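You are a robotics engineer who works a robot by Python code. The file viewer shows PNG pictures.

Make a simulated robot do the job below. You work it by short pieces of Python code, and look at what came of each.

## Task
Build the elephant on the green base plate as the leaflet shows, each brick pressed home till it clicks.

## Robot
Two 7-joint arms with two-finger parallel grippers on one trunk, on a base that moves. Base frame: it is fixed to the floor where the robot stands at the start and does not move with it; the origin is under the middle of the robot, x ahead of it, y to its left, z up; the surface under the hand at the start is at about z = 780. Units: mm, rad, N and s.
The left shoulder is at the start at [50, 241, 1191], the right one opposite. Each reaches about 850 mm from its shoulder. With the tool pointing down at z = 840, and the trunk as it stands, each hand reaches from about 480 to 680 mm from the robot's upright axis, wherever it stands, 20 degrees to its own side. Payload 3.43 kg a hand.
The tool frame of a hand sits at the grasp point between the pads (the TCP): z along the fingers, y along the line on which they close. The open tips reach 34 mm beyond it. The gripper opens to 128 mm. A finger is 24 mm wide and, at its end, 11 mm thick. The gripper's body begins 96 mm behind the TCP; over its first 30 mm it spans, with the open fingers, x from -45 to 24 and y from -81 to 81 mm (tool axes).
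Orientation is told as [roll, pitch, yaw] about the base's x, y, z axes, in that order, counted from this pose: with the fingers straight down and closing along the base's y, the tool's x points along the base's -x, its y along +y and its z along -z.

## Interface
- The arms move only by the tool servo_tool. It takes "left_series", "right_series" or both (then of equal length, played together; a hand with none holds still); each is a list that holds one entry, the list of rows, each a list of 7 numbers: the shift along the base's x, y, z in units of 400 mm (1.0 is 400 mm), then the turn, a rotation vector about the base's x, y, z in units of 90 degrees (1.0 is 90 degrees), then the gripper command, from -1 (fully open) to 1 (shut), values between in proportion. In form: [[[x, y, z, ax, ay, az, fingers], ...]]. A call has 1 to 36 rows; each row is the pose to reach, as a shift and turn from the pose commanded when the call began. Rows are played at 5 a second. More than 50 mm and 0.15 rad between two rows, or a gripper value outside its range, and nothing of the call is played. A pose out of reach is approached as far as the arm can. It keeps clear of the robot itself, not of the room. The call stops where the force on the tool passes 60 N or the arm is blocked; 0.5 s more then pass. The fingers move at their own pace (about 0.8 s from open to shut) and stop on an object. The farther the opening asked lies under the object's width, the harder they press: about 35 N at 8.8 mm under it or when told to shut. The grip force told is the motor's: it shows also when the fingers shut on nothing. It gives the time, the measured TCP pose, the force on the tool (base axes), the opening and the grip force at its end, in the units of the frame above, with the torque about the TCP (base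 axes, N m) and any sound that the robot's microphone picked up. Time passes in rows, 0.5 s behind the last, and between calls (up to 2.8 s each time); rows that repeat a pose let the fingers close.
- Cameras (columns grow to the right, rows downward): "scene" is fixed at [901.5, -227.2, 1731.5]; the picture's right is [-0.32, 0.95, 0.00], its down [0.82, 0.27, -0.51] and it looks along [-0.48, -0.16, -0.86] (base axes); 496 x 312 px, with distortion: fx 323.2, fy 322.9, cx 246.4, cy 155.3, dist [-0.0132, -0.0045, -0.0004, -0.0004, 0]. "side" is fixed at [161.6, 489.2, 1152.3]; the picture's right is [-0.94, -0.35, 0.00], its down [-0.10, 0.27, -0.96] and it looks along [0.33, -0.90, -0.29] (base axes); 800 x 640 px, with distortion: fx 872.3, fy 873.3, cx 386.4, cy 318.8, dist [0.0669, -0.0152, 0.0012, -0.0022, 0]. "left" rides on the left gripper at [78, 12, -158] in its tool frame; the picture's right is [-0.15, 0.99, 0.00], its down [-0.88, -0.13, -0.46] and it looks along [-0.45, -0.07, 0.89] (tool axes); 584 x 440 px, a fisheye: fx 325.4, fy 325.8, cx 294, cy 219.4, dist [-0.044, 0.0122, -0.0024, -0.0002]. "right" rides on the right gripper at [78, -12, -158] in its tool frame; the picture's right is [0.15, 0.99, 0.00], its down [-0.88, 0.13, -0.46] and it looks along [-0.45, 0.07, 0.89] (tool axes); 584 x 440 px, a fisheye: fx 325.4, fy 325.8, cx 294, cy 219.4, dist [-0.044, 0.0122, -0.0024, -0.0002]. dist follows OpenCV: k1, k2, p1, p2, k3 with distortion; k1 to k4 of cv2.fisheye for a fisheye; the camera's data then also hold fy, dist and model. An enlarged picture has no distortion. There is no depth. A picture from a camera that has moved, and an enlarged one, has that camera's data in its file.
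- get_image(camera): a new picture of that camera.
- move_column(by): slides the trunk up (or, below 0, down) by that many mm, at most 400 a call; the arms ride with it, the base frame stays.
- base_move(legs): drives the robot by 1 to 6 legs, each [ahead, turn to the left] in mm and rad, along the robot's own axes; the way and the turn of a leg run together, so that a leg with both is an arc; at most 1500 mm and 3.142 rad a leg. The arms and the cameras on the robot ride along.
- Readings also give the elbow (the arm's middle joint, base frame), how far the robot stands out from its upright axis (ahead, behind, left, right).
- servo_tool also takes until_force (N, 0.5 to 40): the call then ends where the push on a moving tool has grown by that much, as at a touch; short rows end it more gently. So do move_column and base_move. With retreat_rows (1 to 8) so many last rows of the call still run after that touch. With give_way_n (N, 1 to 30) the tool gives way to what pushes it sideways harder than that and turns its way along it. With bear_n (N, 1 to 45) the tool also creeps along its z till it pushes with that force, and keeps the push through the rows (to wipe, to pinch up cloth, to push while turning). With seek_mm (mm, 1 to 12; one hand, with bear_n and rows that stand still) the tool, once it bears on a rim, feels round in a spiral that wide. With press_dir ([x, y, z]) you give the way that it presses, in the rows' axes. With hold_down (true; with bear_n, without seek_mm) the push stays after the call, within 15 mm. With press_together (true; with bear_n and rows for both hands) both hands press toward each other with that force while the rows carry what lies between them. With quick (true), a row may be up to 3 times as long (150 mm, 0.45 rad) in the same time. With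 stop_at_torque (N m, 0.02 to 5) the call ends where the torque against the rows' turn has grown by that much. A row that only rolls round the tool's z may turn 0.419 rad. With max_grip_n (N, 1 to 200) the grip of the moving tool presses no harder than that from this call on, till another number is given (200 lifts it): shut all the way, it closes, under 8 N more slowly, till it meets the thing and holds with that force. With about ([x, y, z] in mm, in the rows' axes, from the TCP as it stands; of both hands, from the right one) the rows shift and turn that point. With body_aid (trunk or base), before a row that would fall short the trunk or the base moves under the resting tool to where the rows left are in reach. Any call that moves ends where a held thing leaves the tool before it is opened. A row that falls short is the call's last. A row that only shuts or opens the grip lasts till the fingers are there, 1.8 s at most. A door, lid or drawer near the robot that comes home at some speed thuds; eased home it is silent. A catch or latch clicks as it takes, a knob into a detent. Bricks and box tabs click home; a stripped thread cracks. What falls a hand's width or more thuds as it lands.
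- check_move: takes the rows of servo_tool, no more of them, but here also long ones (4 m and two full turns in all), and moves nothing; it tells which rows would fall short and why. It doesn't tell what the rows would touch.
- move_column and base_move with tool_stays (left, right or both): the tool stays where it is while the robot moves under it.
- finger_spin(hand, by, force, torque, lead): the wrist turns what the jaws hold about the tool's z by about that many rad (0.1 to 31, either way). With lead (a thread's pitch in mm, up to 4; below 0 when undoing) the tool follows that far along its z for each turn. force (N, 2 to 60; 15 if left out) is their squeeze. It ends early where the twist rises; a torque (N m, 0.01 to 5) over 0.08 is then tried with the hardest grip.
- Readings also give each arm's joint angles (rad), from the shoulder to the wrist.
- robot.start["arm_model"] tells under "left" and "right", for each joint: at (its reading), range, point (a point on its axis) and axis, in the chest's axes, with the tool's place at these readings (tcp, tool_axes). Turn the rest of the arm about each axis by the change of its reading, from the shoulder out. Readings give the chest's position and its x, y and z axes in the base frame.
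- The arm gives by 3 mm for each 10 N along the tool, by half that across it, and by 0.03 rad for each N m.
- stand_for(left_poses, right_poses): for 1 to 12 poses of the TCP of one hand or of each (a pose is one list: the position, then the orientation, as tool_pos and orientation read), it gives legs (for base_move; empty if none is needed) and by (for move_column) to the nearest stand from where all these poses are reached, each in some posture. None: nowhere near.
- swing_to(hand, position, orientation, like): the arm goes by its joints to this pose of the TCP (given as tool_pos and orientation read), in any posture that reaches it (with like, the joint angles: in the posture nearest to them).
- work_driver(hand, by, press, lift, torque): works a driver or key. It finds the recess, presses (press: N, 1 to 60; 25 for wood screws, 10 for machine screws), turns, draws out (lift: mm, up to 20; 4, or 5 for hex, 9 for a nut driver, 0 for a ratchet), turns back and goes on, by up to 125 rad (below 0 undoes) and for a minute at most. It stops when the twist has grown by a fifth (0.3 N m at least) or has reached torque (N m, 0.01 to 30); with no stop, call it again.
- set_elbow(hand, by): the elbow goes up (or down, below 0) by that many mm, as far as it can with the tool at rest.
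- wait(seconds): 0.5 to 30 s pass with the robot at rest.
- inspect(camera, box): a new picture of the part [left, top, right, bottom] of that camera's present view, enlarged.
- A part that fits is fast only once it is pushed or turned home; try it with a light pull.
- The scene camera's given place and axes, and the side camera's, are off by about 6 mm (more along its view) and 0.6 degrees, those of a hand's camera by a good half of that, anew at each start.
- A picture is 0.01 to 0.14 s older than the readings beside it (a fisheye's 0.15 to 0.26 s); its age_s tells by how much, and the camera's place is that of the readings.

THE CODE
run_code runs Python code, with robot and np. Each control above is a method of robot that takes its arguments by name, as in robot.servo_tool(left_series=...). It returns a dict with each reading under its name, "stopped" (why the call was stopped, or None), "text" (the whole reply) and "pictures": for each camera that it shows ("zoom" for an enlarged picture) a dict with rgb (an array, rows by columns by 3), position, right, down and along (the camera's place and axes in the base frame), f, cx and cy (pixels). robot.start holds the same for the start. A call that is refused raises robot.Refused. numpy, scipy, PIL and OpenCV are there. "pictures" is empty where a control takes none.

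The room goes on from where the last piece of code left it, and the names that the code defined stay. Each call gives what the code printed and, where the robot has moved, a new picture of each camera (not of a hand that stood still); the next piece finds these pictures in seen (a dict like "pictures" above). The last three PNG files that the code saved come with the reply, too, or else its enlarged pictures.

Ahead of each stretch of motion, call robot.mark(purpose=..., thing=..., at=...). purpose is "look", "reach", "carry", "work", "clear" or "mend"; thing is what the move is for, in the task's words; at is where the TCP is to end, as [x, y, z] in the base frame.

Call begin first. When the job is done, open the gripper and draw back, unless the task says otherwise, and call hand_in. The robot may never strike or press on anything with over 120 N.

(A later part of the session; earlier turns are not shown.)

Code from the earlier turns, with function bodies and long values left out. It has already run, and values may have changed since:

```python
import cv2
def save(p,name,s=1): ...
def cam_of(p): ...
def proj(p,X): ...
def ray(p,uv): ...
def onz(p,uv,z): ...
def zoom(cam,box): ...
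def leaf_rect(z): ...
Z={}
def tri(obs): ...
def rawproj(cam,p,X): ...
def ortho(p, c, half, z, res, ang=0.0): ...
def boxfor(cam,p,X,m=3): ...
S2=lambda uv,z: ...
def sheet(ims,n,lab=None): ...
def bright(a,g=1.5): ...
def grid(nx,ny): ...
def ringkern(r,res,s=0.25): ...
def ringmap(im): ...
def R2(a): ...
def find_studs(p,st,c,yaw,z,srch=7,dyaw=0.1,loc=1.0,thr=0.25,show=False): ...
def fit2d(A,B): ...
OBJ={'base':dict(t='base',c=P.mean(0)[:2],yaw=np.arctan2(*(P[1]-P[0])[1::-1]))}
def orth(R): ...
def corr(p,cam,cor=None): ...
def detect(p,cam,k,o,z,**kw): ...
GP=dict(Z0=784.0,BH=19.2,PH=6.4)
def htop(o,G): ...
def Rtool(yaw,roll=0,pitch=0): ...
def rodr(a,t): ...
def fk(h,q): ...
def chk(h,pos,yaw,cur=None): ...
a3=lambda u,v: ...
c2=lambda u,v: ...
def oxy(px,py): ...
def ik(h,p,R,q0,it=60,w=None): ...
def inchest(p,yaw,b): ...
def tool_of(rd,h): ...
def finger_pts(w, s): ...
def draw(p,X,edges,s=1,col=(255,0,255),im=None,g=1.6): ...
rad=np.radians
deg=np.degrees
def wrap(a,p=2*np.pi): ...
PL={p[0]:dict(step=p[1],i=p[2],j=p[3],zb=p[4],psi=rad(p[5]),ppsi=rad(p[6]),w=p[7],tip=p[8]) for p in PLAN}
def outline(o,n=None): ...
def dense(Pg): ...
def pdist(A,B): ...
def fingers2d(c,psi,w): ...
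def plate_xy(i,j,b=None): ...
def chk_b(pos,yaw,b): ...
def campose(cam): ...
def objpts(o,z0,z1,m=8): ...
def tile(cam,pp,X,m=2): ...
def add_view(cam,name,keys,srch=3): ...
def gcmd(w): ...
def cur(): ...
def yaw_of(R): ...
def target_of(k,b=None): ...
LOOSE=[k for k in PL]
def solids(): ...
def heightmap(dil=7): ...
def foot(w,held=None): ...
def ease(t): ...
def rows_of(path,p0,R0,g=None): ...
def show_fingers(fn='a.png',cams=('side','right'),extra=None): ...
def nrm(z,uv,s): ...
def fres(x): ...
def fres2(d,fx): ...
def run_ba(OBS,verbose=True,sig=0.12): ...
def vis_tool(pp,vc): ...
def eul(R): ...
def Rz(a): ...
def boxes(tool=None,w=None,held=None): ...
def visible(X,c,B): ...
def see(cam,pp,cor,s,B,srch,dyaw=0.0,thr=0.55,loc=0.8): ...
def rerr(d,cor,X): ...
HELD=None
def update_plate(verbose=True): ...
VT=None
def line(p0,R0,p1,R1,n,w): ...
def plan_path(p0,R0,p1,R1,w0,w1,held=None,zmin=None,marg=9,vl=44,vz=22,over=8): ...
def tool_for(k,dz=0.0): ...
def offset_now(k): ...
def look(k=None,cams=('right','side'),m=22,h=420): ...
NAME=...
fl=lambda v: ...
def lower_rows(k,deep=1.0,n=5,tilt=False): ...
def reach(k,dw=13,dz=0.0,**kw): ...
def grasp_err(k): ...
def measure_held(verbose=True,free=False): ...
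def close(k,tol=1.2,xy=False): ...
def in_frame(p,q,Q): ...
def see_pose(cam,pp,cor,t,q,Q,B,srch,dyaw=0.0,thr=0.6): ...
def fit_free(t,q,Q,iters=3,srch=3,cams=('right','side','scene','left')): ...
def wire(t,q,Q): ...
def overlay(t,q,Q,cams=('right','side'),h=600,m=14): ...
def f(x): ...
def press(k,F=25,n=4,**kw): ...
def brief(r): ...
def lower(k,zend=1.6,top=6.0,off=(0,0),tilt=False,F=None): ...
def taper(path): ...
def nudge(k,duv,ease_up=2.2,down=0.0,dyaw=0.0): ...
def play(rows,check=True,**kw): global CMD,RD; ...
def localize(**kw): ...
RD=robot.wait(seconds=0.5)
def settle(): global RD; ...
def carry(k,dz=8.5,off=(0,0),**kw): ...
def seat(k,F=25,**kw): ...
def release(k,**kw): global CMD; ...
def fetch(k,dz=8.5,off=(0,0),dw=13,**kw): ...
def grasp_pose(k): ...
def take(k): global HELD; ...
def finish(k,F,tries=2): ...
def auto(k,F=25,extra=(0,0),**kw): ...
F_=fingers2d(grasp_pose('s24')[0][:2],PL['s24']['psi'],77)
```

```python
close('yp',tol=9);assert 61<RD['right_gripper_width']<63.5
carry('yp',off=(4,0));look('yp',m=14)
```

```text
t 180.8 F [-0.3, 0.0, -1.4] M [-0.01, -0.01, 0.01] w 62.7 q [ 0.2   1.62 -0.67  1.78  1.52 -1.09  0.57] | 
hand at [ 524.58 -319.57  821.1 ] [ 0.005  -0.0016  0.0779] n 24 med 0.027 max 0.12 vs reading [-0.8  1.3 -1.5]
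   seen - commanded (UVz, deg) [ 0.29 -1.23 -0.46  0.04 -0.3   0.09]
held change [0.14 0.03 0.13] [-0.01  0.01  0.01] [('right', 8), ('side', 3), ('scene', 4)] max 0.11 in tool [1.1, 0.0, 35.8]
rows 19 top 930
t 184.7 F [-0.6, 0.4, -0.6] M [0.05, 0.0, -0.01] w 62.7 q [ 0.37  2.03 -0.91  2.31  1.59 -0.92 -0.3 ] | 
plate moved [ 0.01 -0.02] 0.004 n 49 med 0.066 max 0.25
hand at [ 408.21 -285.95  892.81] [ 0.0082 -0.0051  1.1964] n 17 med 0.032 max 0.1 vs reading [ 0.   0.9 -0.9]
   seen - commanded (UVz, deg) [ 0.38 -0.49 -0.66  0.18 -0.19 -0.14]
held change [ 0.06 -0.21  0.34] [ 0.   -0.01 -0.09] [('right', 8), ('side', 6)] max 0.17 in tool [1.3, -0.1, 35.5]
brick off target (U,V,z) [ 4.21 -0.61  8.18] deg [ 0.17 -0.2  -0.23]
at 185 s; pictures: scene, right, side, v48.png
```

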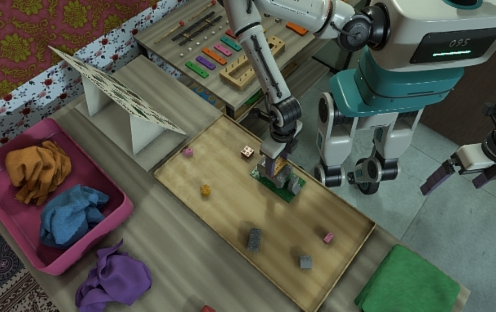

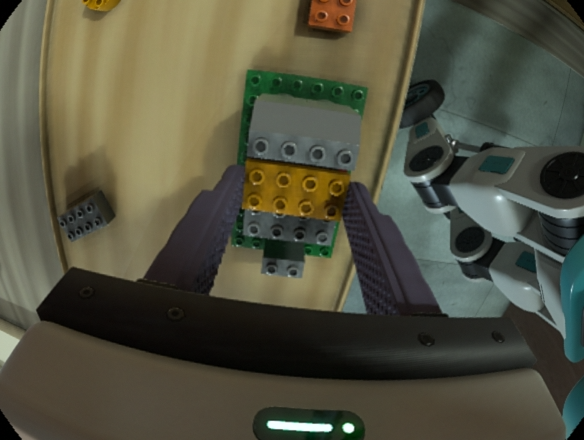

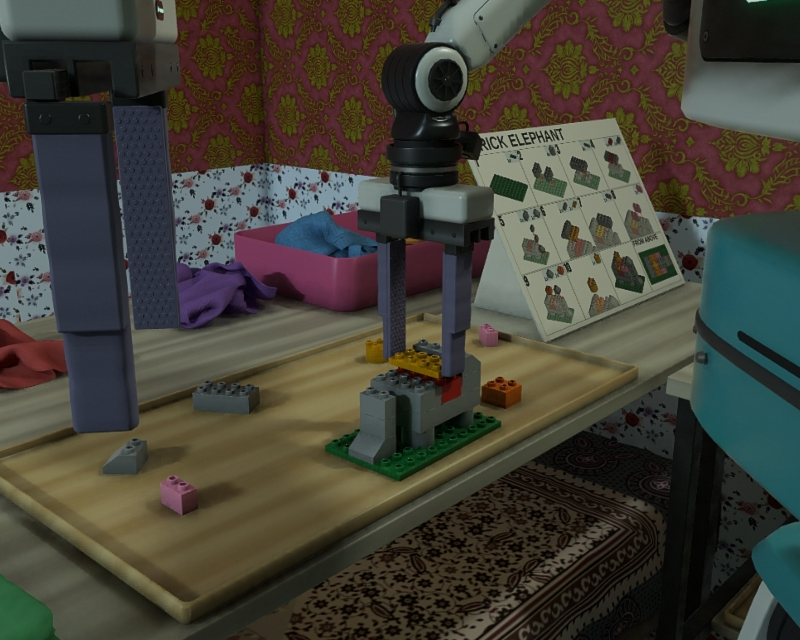

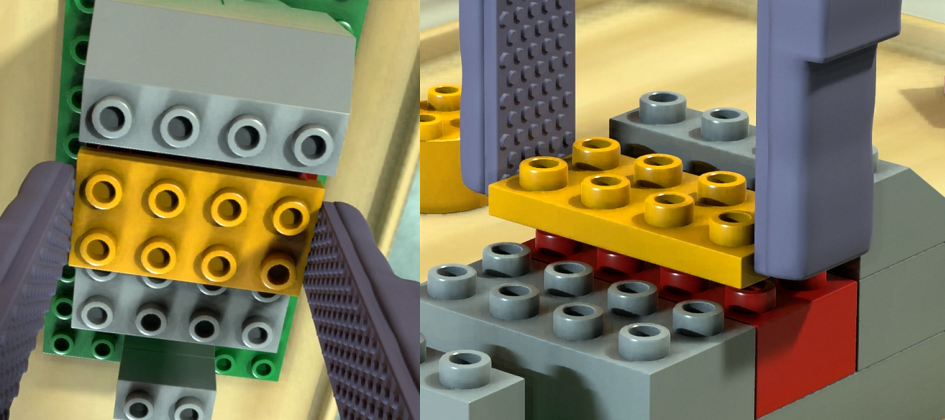

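```python
lower('yp',zend=1.4,off=(0.15,0.1));finish('yp',32);look('yp',m=14)
```

```text
t 186.6 F [-0.6, -0.6, 5.4] M [-0.03, 0.0, -0.06] w 62.7 q [ 0.37  2.03 -0.94  2.31  1.57 -0.9  -0.3 ] | 
plate moved [-0.41 -0.09] 0.081 n 50 med 0.055 max 0.26
hand at [ 405.69 -289.77  888.42] [ 0.0068 -0.0058  1.2042] n 21 med 0.033 max 0.12 vs reading [-0.3  0.5 -0.6]
   seen - commanded (UVz, deg) [-0.01 -0.3   1.73  0.1  -0.24  0.07]
held change [ 0.02  0.18 -0.34] [ 0.02  0.   -0.  ] [('right', 8), ('side', 6)] max 0.12 in tool [1.1, -0.1, 35.8]
asked UV [-4.06  0.72] missed by [-0.42  0.25]
brick off target (U,V,z) [0.16 0.01 3.44] deg [ 0.09 -0.26  0.13]
brick off target (U,V,z) [0.16 0.01 3.44] deg [ 0.09 -0.26  0.13]
t 187.6 F [-3.2, -2.1, 29.8] M [-0.06, 0.21, -0.05] w 62.7 q [ 0.36  2.01 -0.94  2.3   1.56 -0.9  -0.3 ] | heard: click
plate moved [0.08 0.02] 0.023 n 50 med 0.047 max 0.24
hand at [ 405.8  -289.57  884.69] [ 0.0039 -0.0017  1.2034] n 21 med 0.032 max 0.11 vs reading [-0.4  1.8 -0.1]
   seen - commanded (UVz, deg) [ 0.05 -0.45 -2.01 -0.07 -0.    0.02]
held change [-0.05 -0.09  0.3 ] [-0.   -0.   -0.03] [('right', 8), ('side', 6)] max 0.16 in tool [1.2, -0.1, 35.5]
brick off target (U,V,z) [ 0.08 -0.03  0.01] deg [-0.08 -0.02  0.03]
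click True
at 188 s; pictures: scene, right, side, v49.png
```

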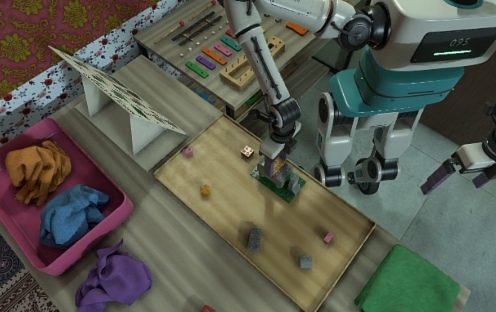

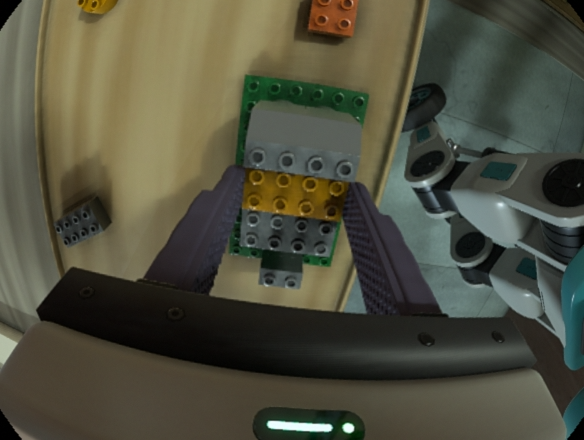

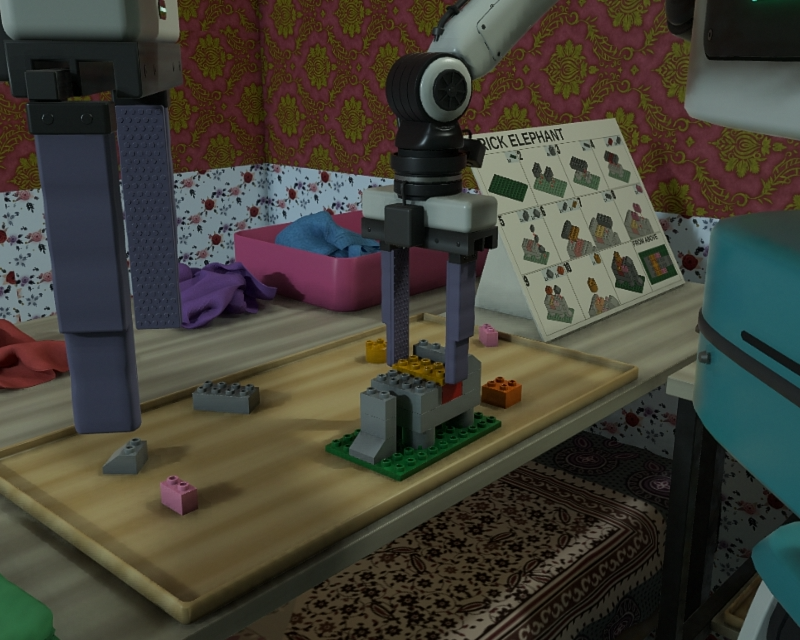

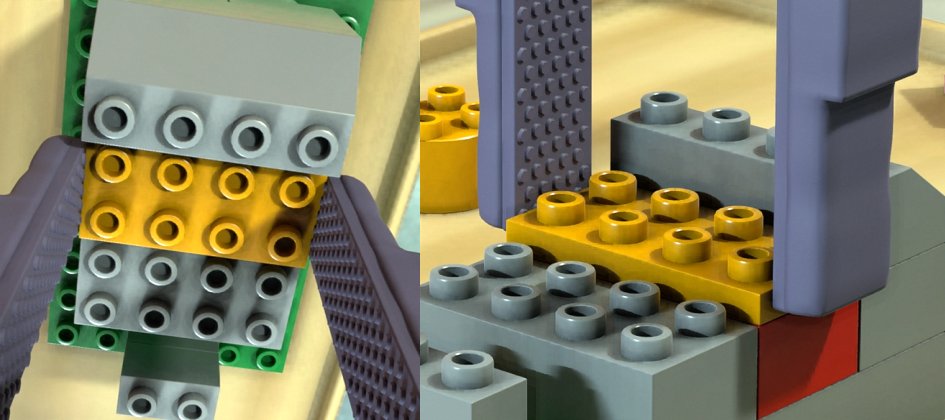

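```python
PL['g24a'].update(tip=7.8,dx=2)
release('yp');fetch('g24a',dz=6.4,off=(3.5,0));look('g24a',m=14)
```

```text
t 188.7 F [-0.1, 0.2, 0.6] M [-0.01, 0.0, 0.01] w 74.7 q [ 0.36  2.02 -0.94  2.31  1.56 -0.9  -0.29] | 
plate moved [ 0.03 -0.04] 0.005 n 56 med 0.048 max 0.25
hand at [ 405.75 -289.72  884.81] [ 0.0039 -0.0024  1.2034] n 29 med 0.033 max 0.16 vs reading [-0.4  1.8 -0.3]
   seen - commanded (UVz, deg) [ -0.08  -0.45 -13.06  -0.07  -0.04   0.02]
height change 0.12
rows 18 top 917
t 192.6 F [0.4, 0.7, 0.0] M [-0.02, 0.0, -0.01] w 44.8 q [ 0.52  1.1  -0.48  1.34  1.16 -1.56  0.32] | 
hand at [ 629.22 -286.29  827.9 ] [-0.001  -0.0021  0.1301] n 12 med 0.035 max 0.14 vs reading [-0.9  0.9  0.2]
   seen - commanded (UVz, deg) [ 0.03 -0.5   0.33 -0.14 -0.01  0.11]
grasp error in tool axes [-0.37 -0.17 -0.33] deg [ 0.06 -0.12 -0.11] tips over floor 8.13
t 194.0 F [-1.1, -0.4, -0.2] M [0.02, 0.01, -0.04] w 30.4 q [ 0.52  1.1  -0.48  1.34  1.16 -1.56  0.32] | 
hand at [ 628.68 -286.45  826.79] [-0.0025 -0.0043  0.1289] n 4 med 0.005 max 0.01 vs reading [-1.5  0.7 -0.8]
   seen - commanded (UVz, deg) [-0.33 -0.16 -0.78 -0.28  0.01  0.05]
held change [-0.06  0.15 -0.07] [ 0.   -0.01  0.1 ] [('right', 8), ('side', 3), ('scene', 2)] max 0.29 in tool [-2.0, 0.2, 41.7]
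rows 19 top 923
t 197.9 F [-0.2, 0.7, -0.6] M [0.0, 0.0, 0.02] w 30.4 q [ 0.24  1.9  -0.66  2.31  1.54 -1.05 -0.14] | 
plate moved [-0.05 -0.03] -0.0 n 38 med 0.043 max 0.26
hand at [ 423.05 -244.42  896.76] [ 0.0017 -0.0083  1.1934] n 11 med 0.016 max 0.12 vs reading [-0.9  1.7 -1.7]
   seen - commanded (UVz, deg) [ 0.39  0.46 -0.49  0.24 -0.25 -0.29]
held change [ 0.11 -0.2   0.31] [ 0.05 -0.03 -0.19] [('right', 8), ('side', 3), ('scene', 2)] max 0.24 in tool [-1.8, -0.0, 41.4]
brick off target (U,V,z) [3.79 0.24 6.23] deg [ 0.23 -0.3  -0.48]
at 198 s; pictures: scene, right, side, v50.png
```

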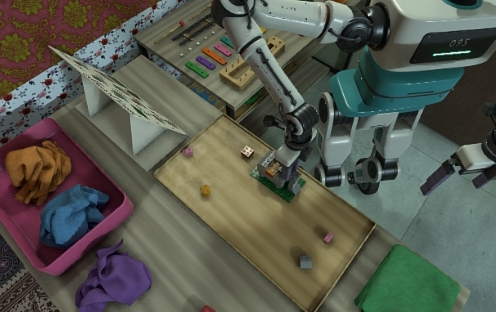

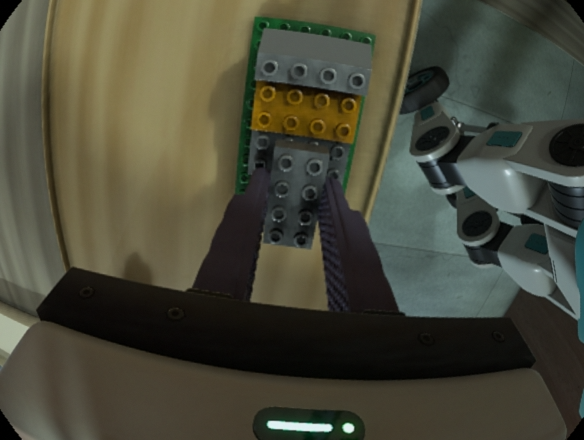

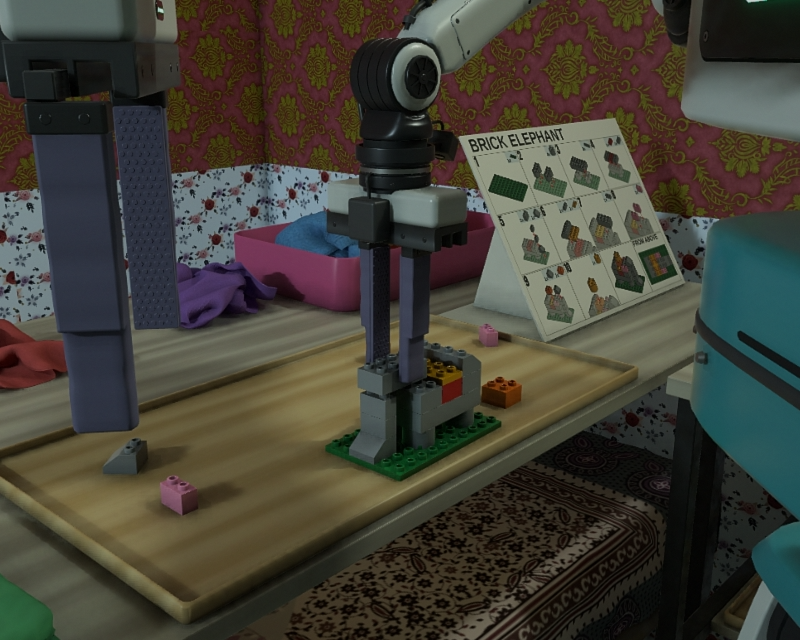

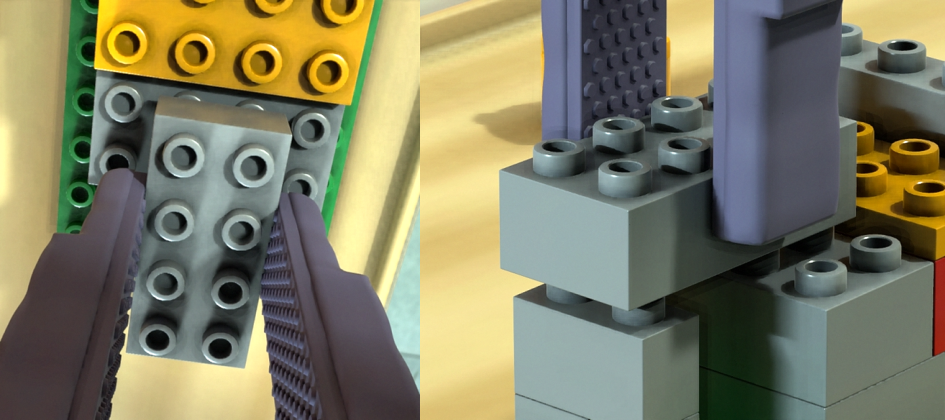

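```python
lower('g24a',zend=1.4,top=5.3,off=(0.25,0.25));finish('g24a',30);look('g24a',m=14)
```

```text
t 199.8 F [-0.3, -0.7, 1.4] M [-0.05, 0.05, -0.04] w 30.4 q [ 0.24  1.9  -0.68  2.31  1.54 -1.03 -0.15] | 
plate moved [0.07 0.32] 0.049 n 38 med 0.043 max 0.25
hand at [ 422.24 -247.44  895.15] [ 2.0000e-04 -1.1900e-02  1.2026e+00] n 10 med 0.025 max 0.19 vs reading [ 0.5  0.4 -0.9]
   seen - commanded (UVz, deg) [ 0.96  0.06  2.73  0.16 -0.45 -0.24]
held change [ 0.04  0.24 -0.61] [ 0.07 -0.02 -0.02] [('right', 8), ('side', 3), ('scene', 2)] max 0.42 in tool [-2.1, 0.0, 42.0]
asked UV [-3.54 -0.01] missed by [ 0.43 -0.33]
brick off target (U,V,z) [ 0.74 -0.17  4.01] deg [ 0.16 -0.58 -0.03]
brick off target (U,V,z) [ 0.74 -0.17  4.01] deg [ 0.16 -0.58 -0.03]
t 200.6 F [-0.6, -0.6, 5.1] M [-0.07, 0.04, -0.02] w 30.4 q [ 0.24  1.9  -0.68  2.31  1.53 -1.03 -0.15] | 
plate moved [0.03 0.  ] 0.004 n 38 med 0.047 max 0.25
hand at [ 421.95 -247.68  894.04] [-8.0000e-04 -1.0100e-02  1.2014e+00] n 10 med 0.025 max 0.17 vs reading [ 0.3  0.1 -2. ]
   seen - commanded (UVz, deg) [ 1.3   0.03  2.62  0.1  -0.35 -0.31]
held change [-0.01 -0.07  0.42] [ 0.03 -0.04  0.01] [('right', 8), ('side', 3), ('scene', 2)] max 0.18 in tool [-2.0, 0.0, 41.6]
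brick off target (U,V,z) [ 0.26 -0.03  3.32] deg [ 0.08 -0.52 -0.09]
t 201.6 F [-3.0, -3.1, 28.5] M [-0.01, 0.24, 0.01] w 30.4 q [ 0.23  1.89 -0.68  2.3   1.52 -1.04 -0.15] | heard: click
plate moved [0.02 0.03] -0.009 n 35 med 0.035 max 0.23
hand at [ 421.94 -247.47  890.81] [-0.0023 -0.0068  1.2014] n 10 med 0.029 max 0.15 vs reading [ 0.2  0.  -0.8]
   seen - commanded (UVz, deg) [ 1.36  0.06 -0.62  0.02 -0.16 -0.31]
held change [ 0.01  0.08 -0.08] [ 0.03 -0.03 -0.01] [('right', 8), ('side', 3), ('scene', 2)] max 0.14 in tool [-2.1, 0.0, 41.7]
brick off target (U,V,z) [ 0.36  0.03 -0.01] deg [-0.02 -0.37 -0.09]
click True
at 202 s; pictures: scene, right, side, v51.png
```

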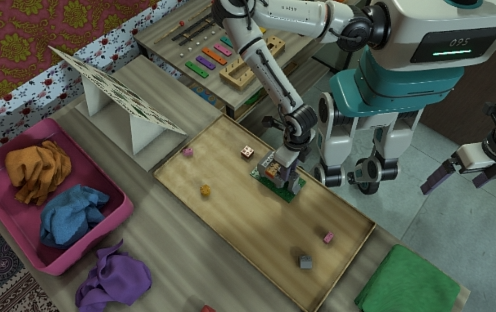

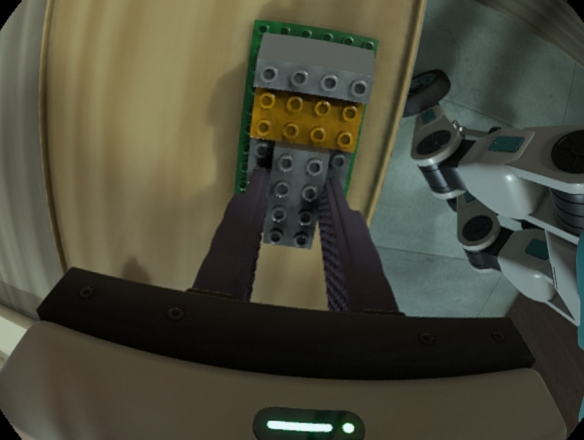

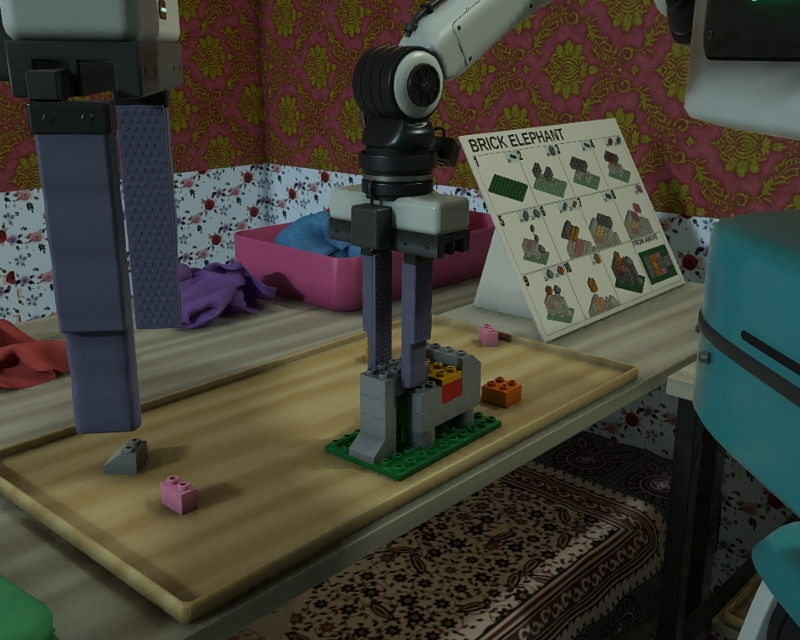

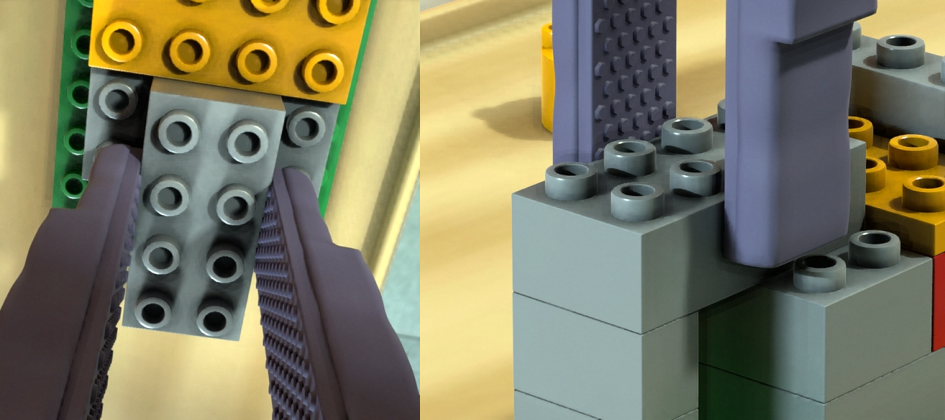

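```python
PL['pkB'].update(tip=12.9,dx=5.8)
print(deg(target_of('pkB')['yaw']),R2(OBJ['base']['yaw']).T@(target_of('pkB')['c']-OBJ['base']['c']))
release('g24a');reach('pkB',over=12,marg=11);settle();localize();grasp_err('pkB');look(dict(OBJ['pkB'],z=GP['Z0']),m=20)
```

```text
68.76936557467882 [16. 24.]
t 202.5 F [0.2, 0.5, 0.6] M [0.01, 0.0, -0.03] w 43.3 q [ 0.23  1.89 -0.69  2.31  1.52 -1.03 -0.14] | 
plate moved [ 0.03 -0.01] 0.011 n 40 med 0.049 max 0.26
hand at [ 421.98 -247.36  890.31] [-0.0016 -0.0052  1.202 ] n 18 med 0.035 max 0.14 vs reading [ 0.4  1.  -0.2]
   seen - commanded (UVz, deg) [  1.42   0.09 -11.8    0.06  -0.07  -0.27]
height change -0.49
rows 13 top 930
t 205.5 F [-0.3, 0.4, 0.1] M [0.01, 0.01, -0.01] w 44.4 q [ 0.67  0.84 -0.7   1.68  1.03 -1.73 -0.17] | 
hand at [554.79 -88.06 834.41] [ 9.0000e-04 -2.3000e-03  1.1671e+00] n 4 med 0.013 max 0.04 vs reading [-1.2  0.   1.3]
   seen - commanded (UVz, deg) [-0.81  0.32  1.74  0.04 -0.13  0.4 ]
grasp error in tool axes [ 0.91  0.25 -1.74] deg [-0.05 -0.13 -0.4 ] tips over floor 14.64
hand at [555.06 -87.03 832.52] [ 7.0000e-04 -3.4000e-03  1.1669e+00] n 4 med 0.01 max 0.02 vs reading [-0.9  1.3 -0.9]
   seen - commanded (UVz, deg) [ 0.29  0.42 -0.15  0.04 -0.19  0.38]
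grasp error in tool axes [-0.14  0.4   0.15] deg [-0.04 -0.19 -0.38] tips over floor 12.75
at 206 s; pictures: scene, right, side, v52.png
```

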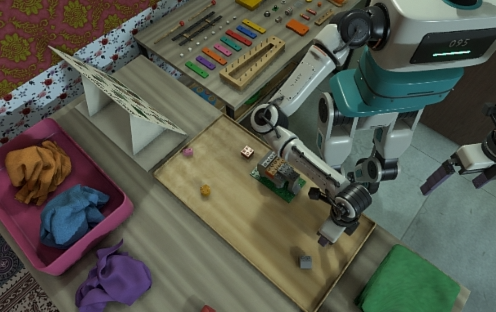

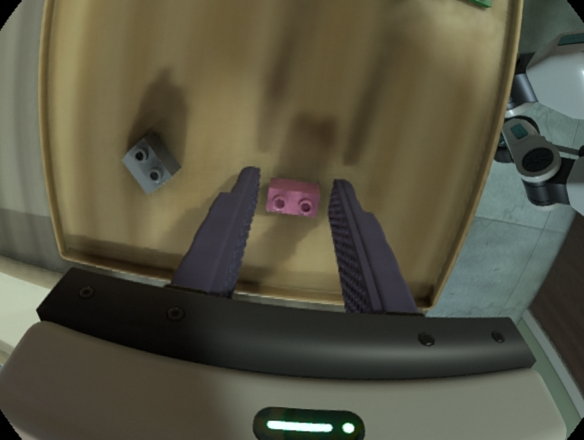

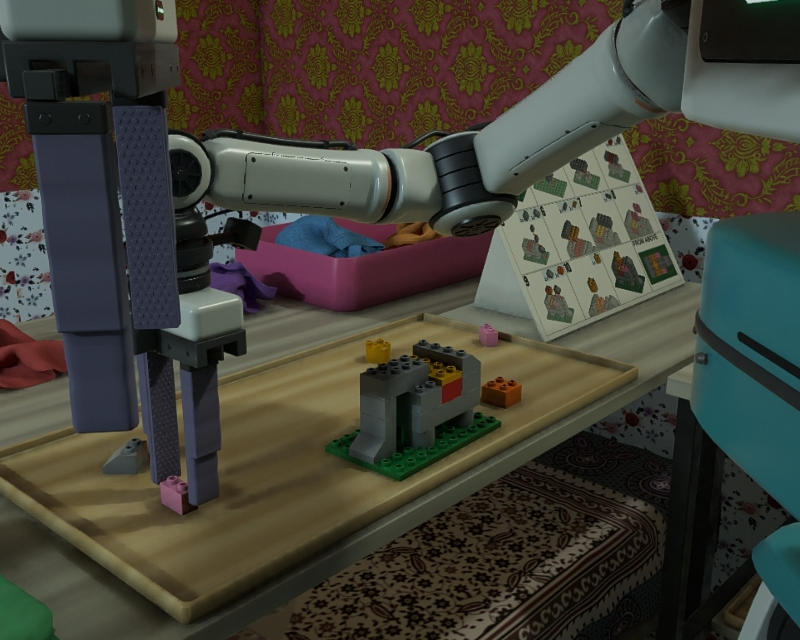

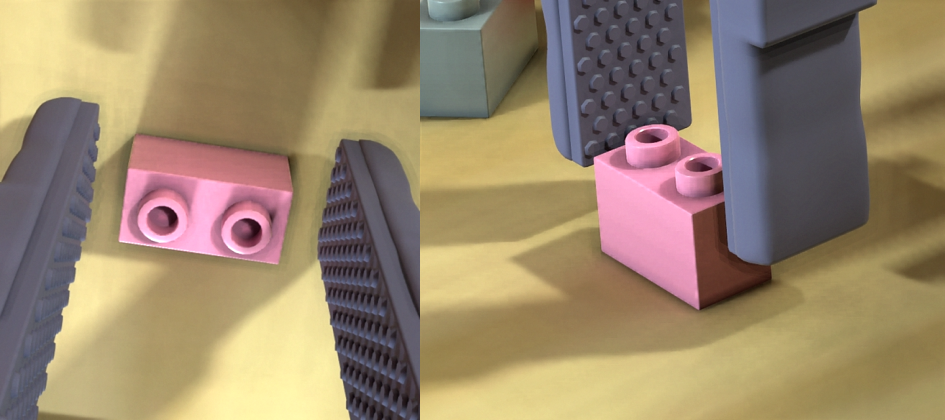

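```python
def take(k):
    global HELD
    LOOSE.remove(k);p,R=localize(skip=(k,));o=OBJ[k];pb=R.T@(np.r_[o['c'],GP['Z0']]-p);pb[1]=0
    HELD=dict(t=o['t'],k=k,p=pb,R=R.T@Rz(o['yaw']));measure_held()
close('pkB',tol=9);assert 29<RD['right_gripper_width']<31.5
carry('pkB',dz=6.6,off=(3,3.5));look('pkB',m=20)
```

```text
t 207.2 F [1.0, -0.3, 0.6] M [-0.04, -0.01, -0.02] w 30.3 q [ 0.67  0.84 -0.7   1.69  1.03 -1.73 -0.17] | 
hand at [555.11 -87.09 832.66] [ 9.000e-04 -3.300e-03  1.166e+00] n 2 med 0.005 max 0.01 vs reading [-0.9  1.3 -0.7]
   seen - commanded (UVz, deg) [ 0.25  0.37 -0.01  0.04 -0.19  0.33]
held change [0.11 0.03 0.01] [-0.   -0.   -0.09] [('right', 2), ('side', 1)] max 0.05 in tool [-5.6, -0.1, 47.5]
rows 24 top 941
t 212.1 F [0.1, -0.1, 0.0] M [-0.01, 0.01, -0.01] w 30.3 q [ 0.52  1.92 -0.92  2.44  1.48 -1.09  1.46] | 
plate moved [-0.01  0.04] -0.003 n 53 med 0.058 max 0.24
hand at [ 388.09 -247.36  902.23] [ 0.0055 -0.002  -0.3573] n 16 med 0.011 max 0.05 vs reading [ 0.5 -0.1 -1.8]
   seen - commanded (UVz, deg) [-0.98 -1.49 -1.02  0.08 -0.26  0.33]
held change [-0.29  0.25  0.5 ] [ 0.   -0.    0.33] [('right', 2), ('scene', 2)] max 0.25 in tool [-5.3, 0.1, 47.0]
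brick off target (U,V,z) [2.18 2.35 6.07] deg [ 0.08 -0.26  0.66]
at 213 s; pictures: scene, right, side, v53.png
```

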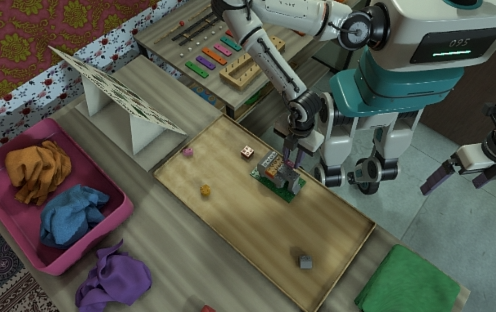

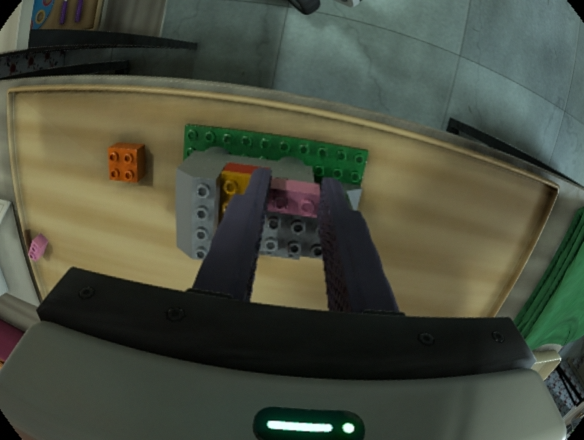

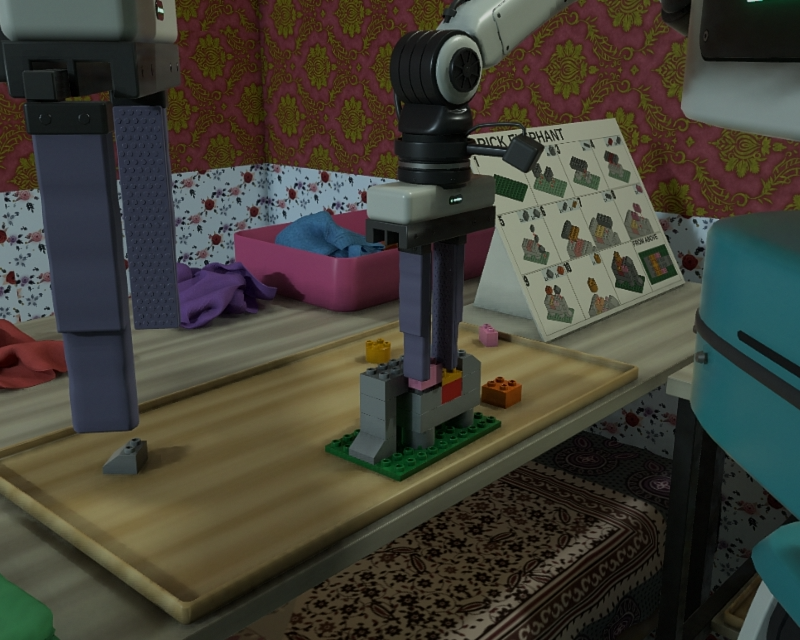

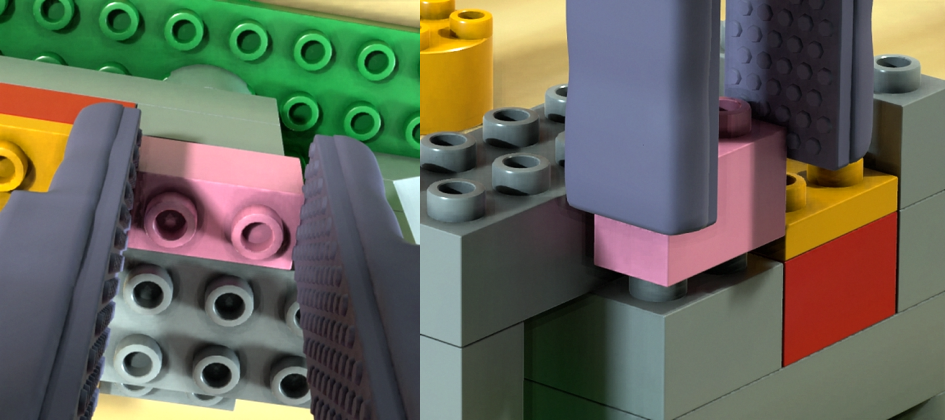

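```python
lower('pkB',zend=1.4,top=5.4,off=(0.0,-0.2));finish('pkB',20);look('pkB',m=20)
```

```text
t 213.9 F [-0.6, -1.4, 2.8] M [-0.06, 0.04, 0.01] w 30.3 q [ 0.51  1.92 -0.94  2.43  1.47 -1.08  1.47] | 
plate moved [ 0.2  -0.41] 0.046 n 53 med 0.057 max 0.23
hand at [ 389.54 -251.06  900.14] [ 0.0067 -0.0032 -0.3653] n 17 med 0.014 max 0.06 vs reading [ 1.2 -0.3 -0.9]
   seen - commanded (UVz, deg) [-1.73 -1.69  1.56  0.01 -0.33  0.52]
held change [ 0.02 -0.12 -0.08] [-0.    0.   -0.04] [('right', 2)] max 0.2 in tool [-5.3, -0.0, 47.1]
asked UV [-2.12 -2.54] missed by [-0.8  -0.14]
brick off target (U,V,z) [-0.5  -0.14  3.9 ] deg [ 0.01 -0.33  0.12]
brick off target (U,V,z) [-0.5  -0.14  3.9 ] deg [ 0.01 -0.33  0.12]
t 214.8 F [0.4, -1.4, 5.8] M [-0.13, -0.05, 0.01] w 30.3 q [ 0.51  1.92 -0.94  2.43  1.47 -1.08  1.47] | 
plate moved [-0.16  0.46] -0.008 n 53 med 0.056 max 0.23
hand at [ 389.23 -250.11  899.11] [ 0.0042 -0.005  -0.3666] n 17 med 0.012 max 0.06 vs reading [ 1.3  0.2 -1.6]
   seen - commanded (UVz, deg) [-1.56 -1.26  1.53 -0.1  -0.19  0.45]
held change [ 0.04  0.01 -0.09] [-0.    0.    0.04] [('right', 2)] max 0.16 in tool [-5.3, -0.0, 47.2]
brick off target (U,V,z) [-0.2   0.06  2.8 ] deg [-0.1  -0.19  0.09]
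t 215.8 F [-0.7, -1.8, 18.8] M [-0.14, 0.06, -0.01] w 30.3 q [ 0.5   1.91 -0.94  2.43  1.45 -1.08  1.48] | heard: click
plate moved [-0.1  0.3] -0.025 n 53 med 0.053 max 0.25
hand at [ 389.1  -249.64  896.16] [ 0.0028 -0.0067 -0.3672] n 17 med 0.01 max 0.07 vs reading [-0.8  0.6 -0.9]
   seen - commanded (UVz, deg) [-1.22 -1.04 -1.42 -0.19 -0.11  0.42]
held change [ 0.06 -0.01 -0.09] [-0.    0.    0.03] [('right', 2)] max 0.14 in tool [-5.4, -0.0, 47.3]
brick off target (U,V,z) [-0.12  0.01 -0.23] deg [-0.19 -0.11  0.11]
click True
at 216 s; pictures: scene, right, side, v54.png
```

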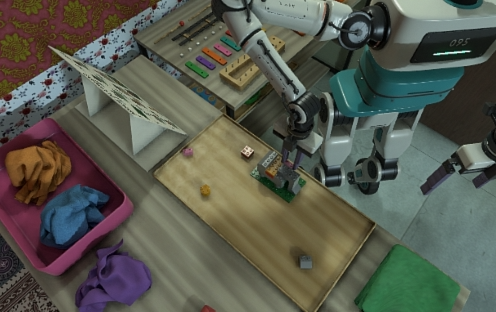

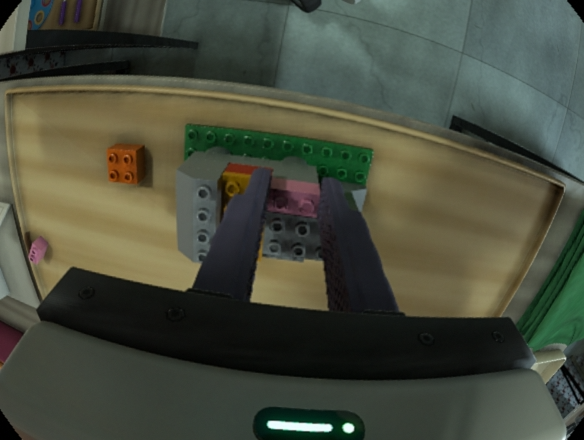

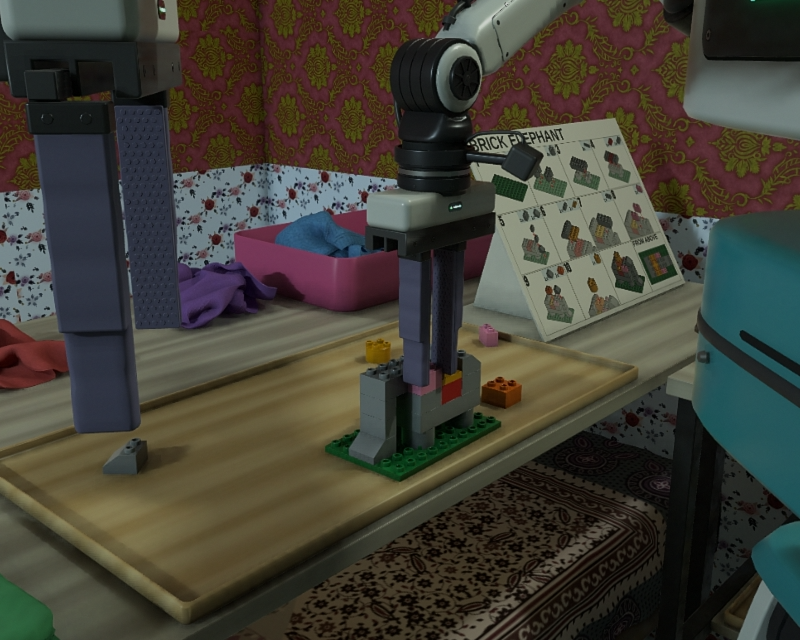

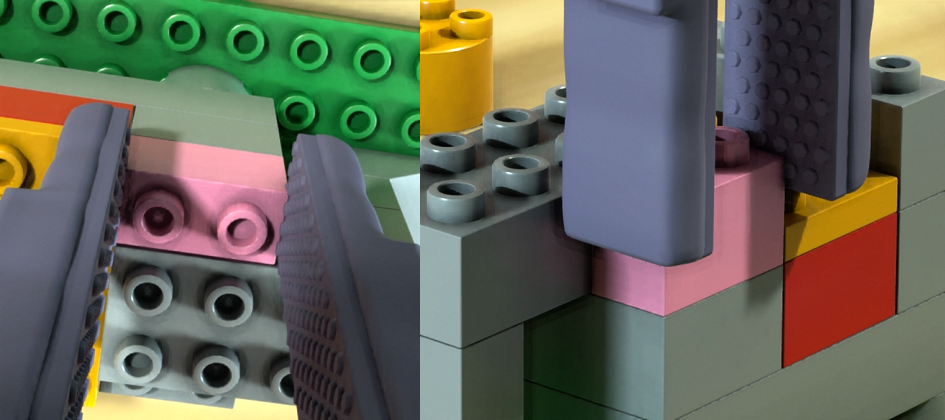

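```python
LBL=np.array([349.,-624.,787.]);LTL=np.array([486.,-679.,1044.5]);LTR=np.array([323.,-1065.,1044.])
e1=(LTL-LBL);L1=np.linalg.norm(e1);e1/=L1;e2=LTR-LTL;L2=np.linalg.norm(e2);e2/=L2
def dleaf(X):
    a=np.clip((X-LBL)@e1,0,L1);b=np.clip((X-LBL)@e2,0,L2);return np.linalg.norm(X-(LBL+np.outer(a,e1)+np.outer(b,e2)),axis=1)-3
def boxpts(x,y,z): return np.array([[a,b,c,0] for a in np.linspace(*x,5) for b in np.linspace(*y,13) for c in np.linspace(*z,4)])
GM=np.r_[boxpts((-26,26),(-81,81),(-126,-96)),boxpts((-32,32),(-72,72),(-158,-120)),boxpts((-45,-20),(-18,18),(-140,-96)),boxpts((-13,13),(-38,38),(-96,34)),[[0,0,-175,46],[0,0,-200,46],[0,0,-236,64],[82,-12,-160,28],[55,0,-190,20]]]
def leafclear(p,R): return (dleaf(GM[:,:3]@R.T+p)-GM[:,3]).min()
PL['pkA'].update(tip=12.9,dx=-5.3)
for ln in(0,8,13,16):
    PL['pkA']['lean']=rad(ln);p1,R1=grasp_pose('pkA')
    print(ln,[round(leafclear(p1+[0,0,h],R1)) for h in(0,20,40,70,100)],robot.check_move(right_series=[rows_of([(p1,R1,42)],*VT)])['text'])
PL['pkA']['lean']=rad(13);p1,R1=grasp_pose('pkA')
o=OBJ['pkA'];X=objpts(o,GP['Z0'],GP['Z0']+24,34);zs_=corr(tile('scene',Z['scene'],X),'scene')
im=bright(ortho(zs_,o['c'],(50,40),GP['Z0']+10.3,0.12,o['yaw']),1.7).copy()
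for s in(1,-1):
    T=(finger_pts(42,s)[:4]+[0,0,0.6])@R1.T+p1;q=(T[:,:2]-o['c'])@R2(o['yaw']);print(q.round(1).tolist(),(T[:,2]-GP['Z0']).round(1))
    cv2.polylines(im,[np.c_[(q[:,0]+50)/0.12,(40-q[:,1])/0.12].astype(np.int32)],True,(255,0,255),1)
save(im,'rim2.png')
```

```text
0 [-1, -2, -2, 7, 19] every row is in reach
8 [7, 6, 4, 7, 20] every row is in reach
13 [21, 17, 16, 12, 20] every row is in reach
16 [29, 25, 23, 18, 22] every row is in reach
[[21.0, -17.0], [21.0, 6.4], [32.0, 6.4], [32.0, -17.0]] [10.2 15.6 15.6 10.2]
[[-21.0, -17.0], [-21.0, 6.4], [-32.0, 6.4], [-32.0, -17.0]] [10.2 15.6 15.6 10.2]
at 216 s; pictures: scene, side, rim2.png
```

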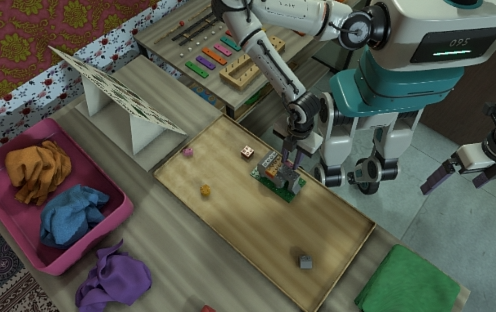

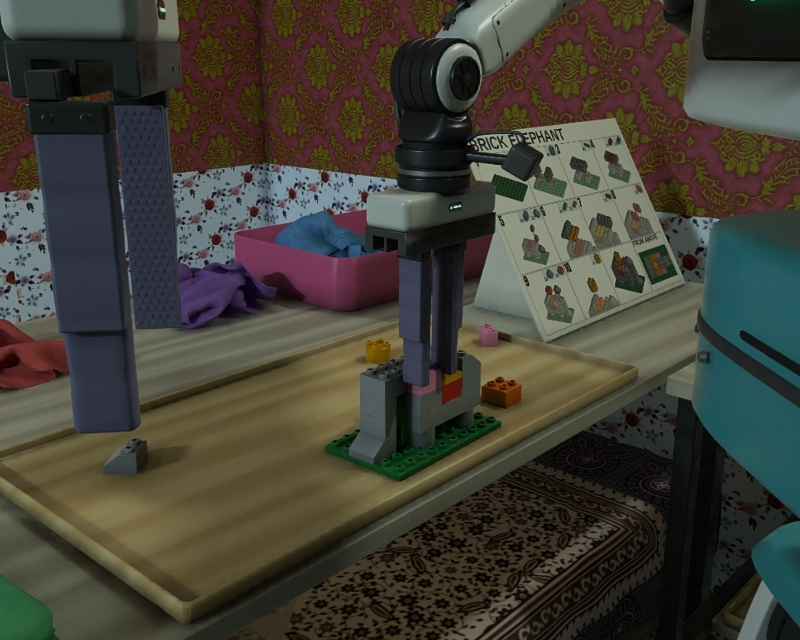

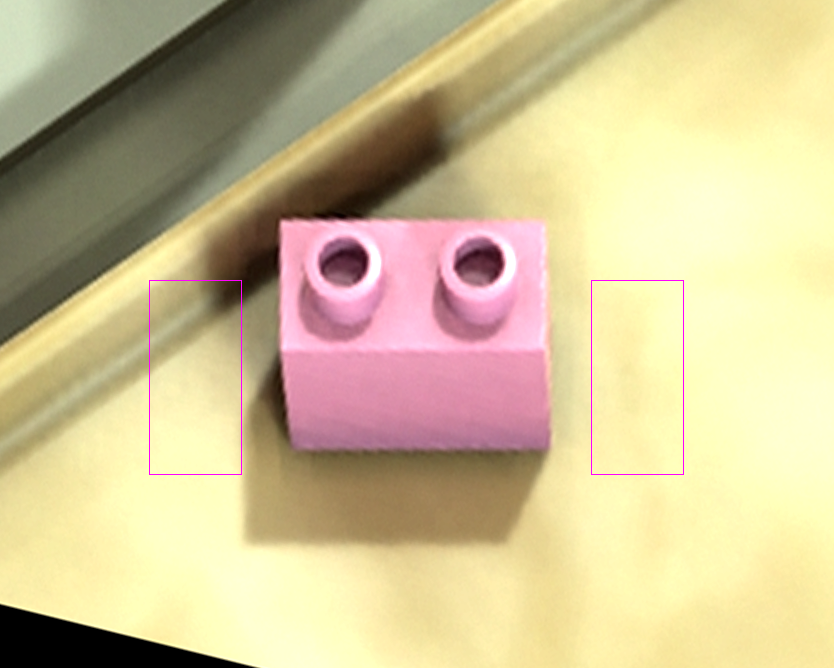

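```python
PL['pkA'].update(tip=12.4,dx=-5.2,lean=rad(14))
release('pkB')
k='pkA';p0,R0=VT;p1,R1=grasp_pose(k);path=taper(plan_path(p0,R0,p1,R1,RD['right_gripper_width'],43,None,over=10,marg=11))
cl=[round(leafclear(p,R)) for p,R,w in path];print(cl,[round(p[2]) for p,R,w in path]);assert min(cl)>=14
robot.mark(purpose='reach',thing=NAME[k],at=fl(p1))
play(rows_of(path,p0,R0));localize();grasp_err(k);look(dict(OBJ[k],z=GP['Z0']),m=20)
```

```text
t 216.9 F [0.5, 0.5, 0.3] M [-0.03, 0.0, 0.0] w 43.4 q [ 0.5   1.91 -0.93  2.43  1.46 -1.08  1.48] | 
plate moved [-0.2   0.98] -0.044 n 54 med 0.062 max 0.26
hand at [ 388.9  -248.18  895.99] [ 0.0019 -0.004  -0.3676] n 20 med 0.023 max 0.23 vs reading [ 0.5 -0.5 -1.6]
   seen - commanded (UVz, deg) [ 0.03 -0.22 -8.64 -0.04 -0.06  0.39]
height change -0.16
[327, 330, 329, 316, 293, 264, 230, 195, 158, 119, 81, 49, 27, 21, 20, 22, 23, 24, 24, 24] [901, 913, 925, 930, 930, 930, 930, 930, 927, 920, 909, 896, 880, 865, 851, 841, 834, 832, 831, 831]
t 221.2 F [0.4, -0.3, -0.1] M [0.01, 0.01, 0.01] w 43.4 q [ 0.64  1.86 -1.48  1.35  1.89 -1.05 -0.68] | 
hand at [ 426.33 -584.89  831.23] [-0.0016  0.2424  0.5605] n 6 med 0.013 max 0.04 vs reading [-0.2  0.5 -2. ]
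   seen - commanded (UVz, deg) [-0.83 -0.52  0.07 -0.14 -0.04 -0.16]
grasp error in tool axes [ 0.44 -0.87  0.02] deg [ 0.05 -0.11  0.18] tips over floor 11.46
at 221 s; pictures: scene, right, side, v55.png
```

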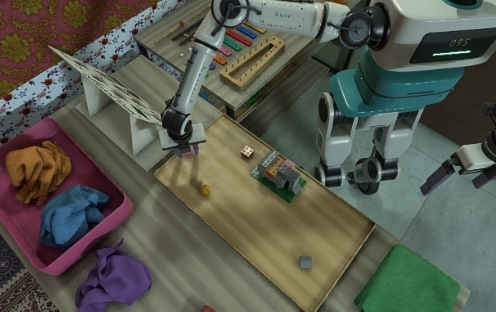

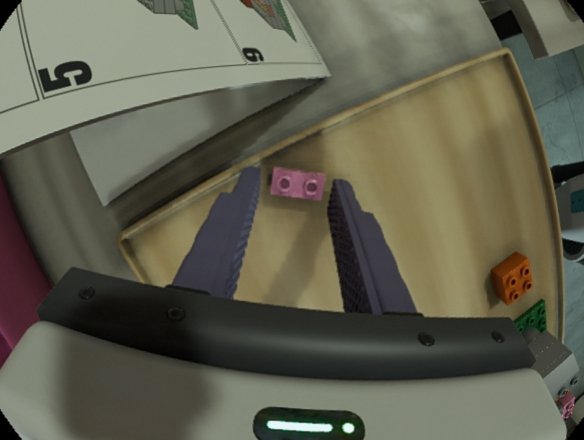

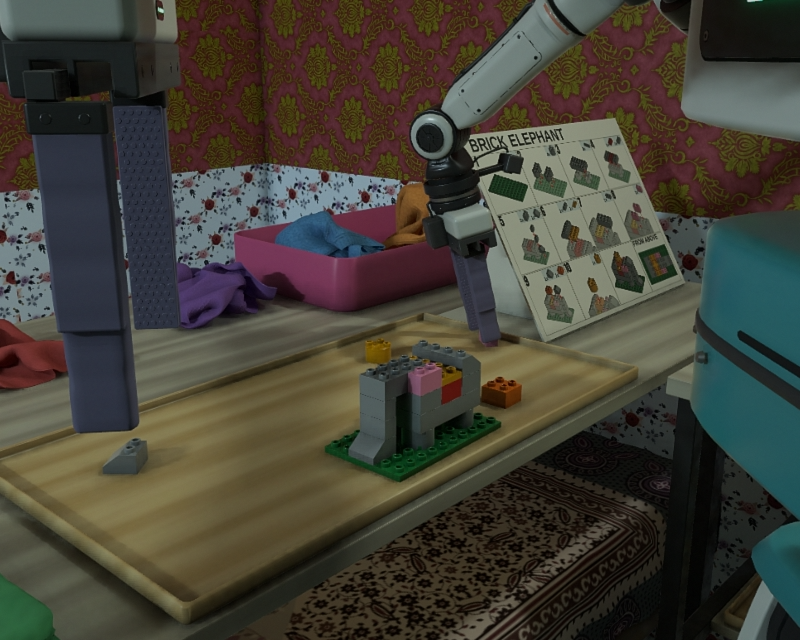

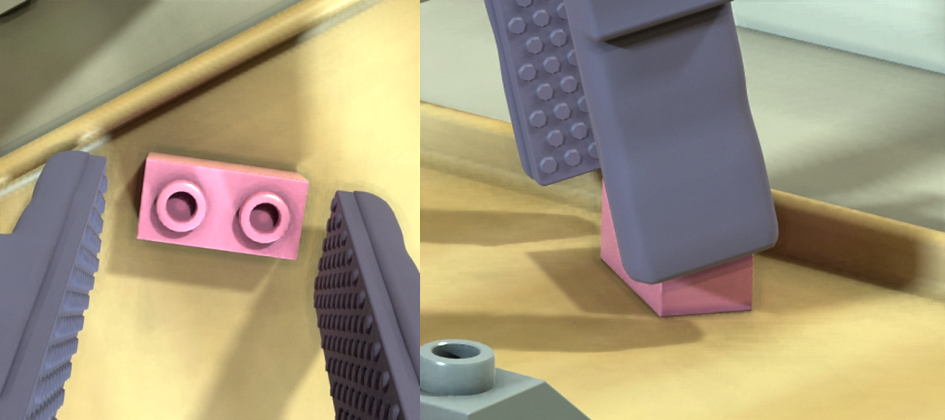

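```python
d=(-0.4*VT[1][:,0]*[1,1,0]+[0,0,0.4])/400
play([[*map(float,d),0,0,0,1.0]],check=False);take('pkA')
def tips_in_brick():
    return ((finger_pts(30.3,1)[:2]+[0,0,0.6]-HELD['p'])@HELD['R']).round(2)
print(tips_in_brick());overlay('1x2',VT[0]+VT[1]@HELD['p'],VT[1]@HELD['R'],h=450)
```

```text
t 222.2 F [0.4, -0.6, 0.5] M [-0.01, 0.01, 0.01] w 30.6 q [ 0.64  1.85 -1.47  1.35  1.89 -1.05 -0.67] | 
hand at [ 426.6  -584.79  831.97] [-0.0026  0.2417  0.5587] n 5 med 0.016 max 0.06 vs reading [-1.1 -0.8 -0.7]
   seen - commanded (UVz, deg) [-0.94 -0.54  0.41 -0.2  -0.03 -0.25]
held change [-0.62 -0.31 -0.04] [-0.   -0.   -0.28] [('right', 2)] max 0.04 in tool [2.5, 0.1, 48.9]
[[ 15.11 -17.48  10.34]
 [ 15.12   5.82  16.08]]
at 222 s; pictures: scene, right, side, v56.png
```

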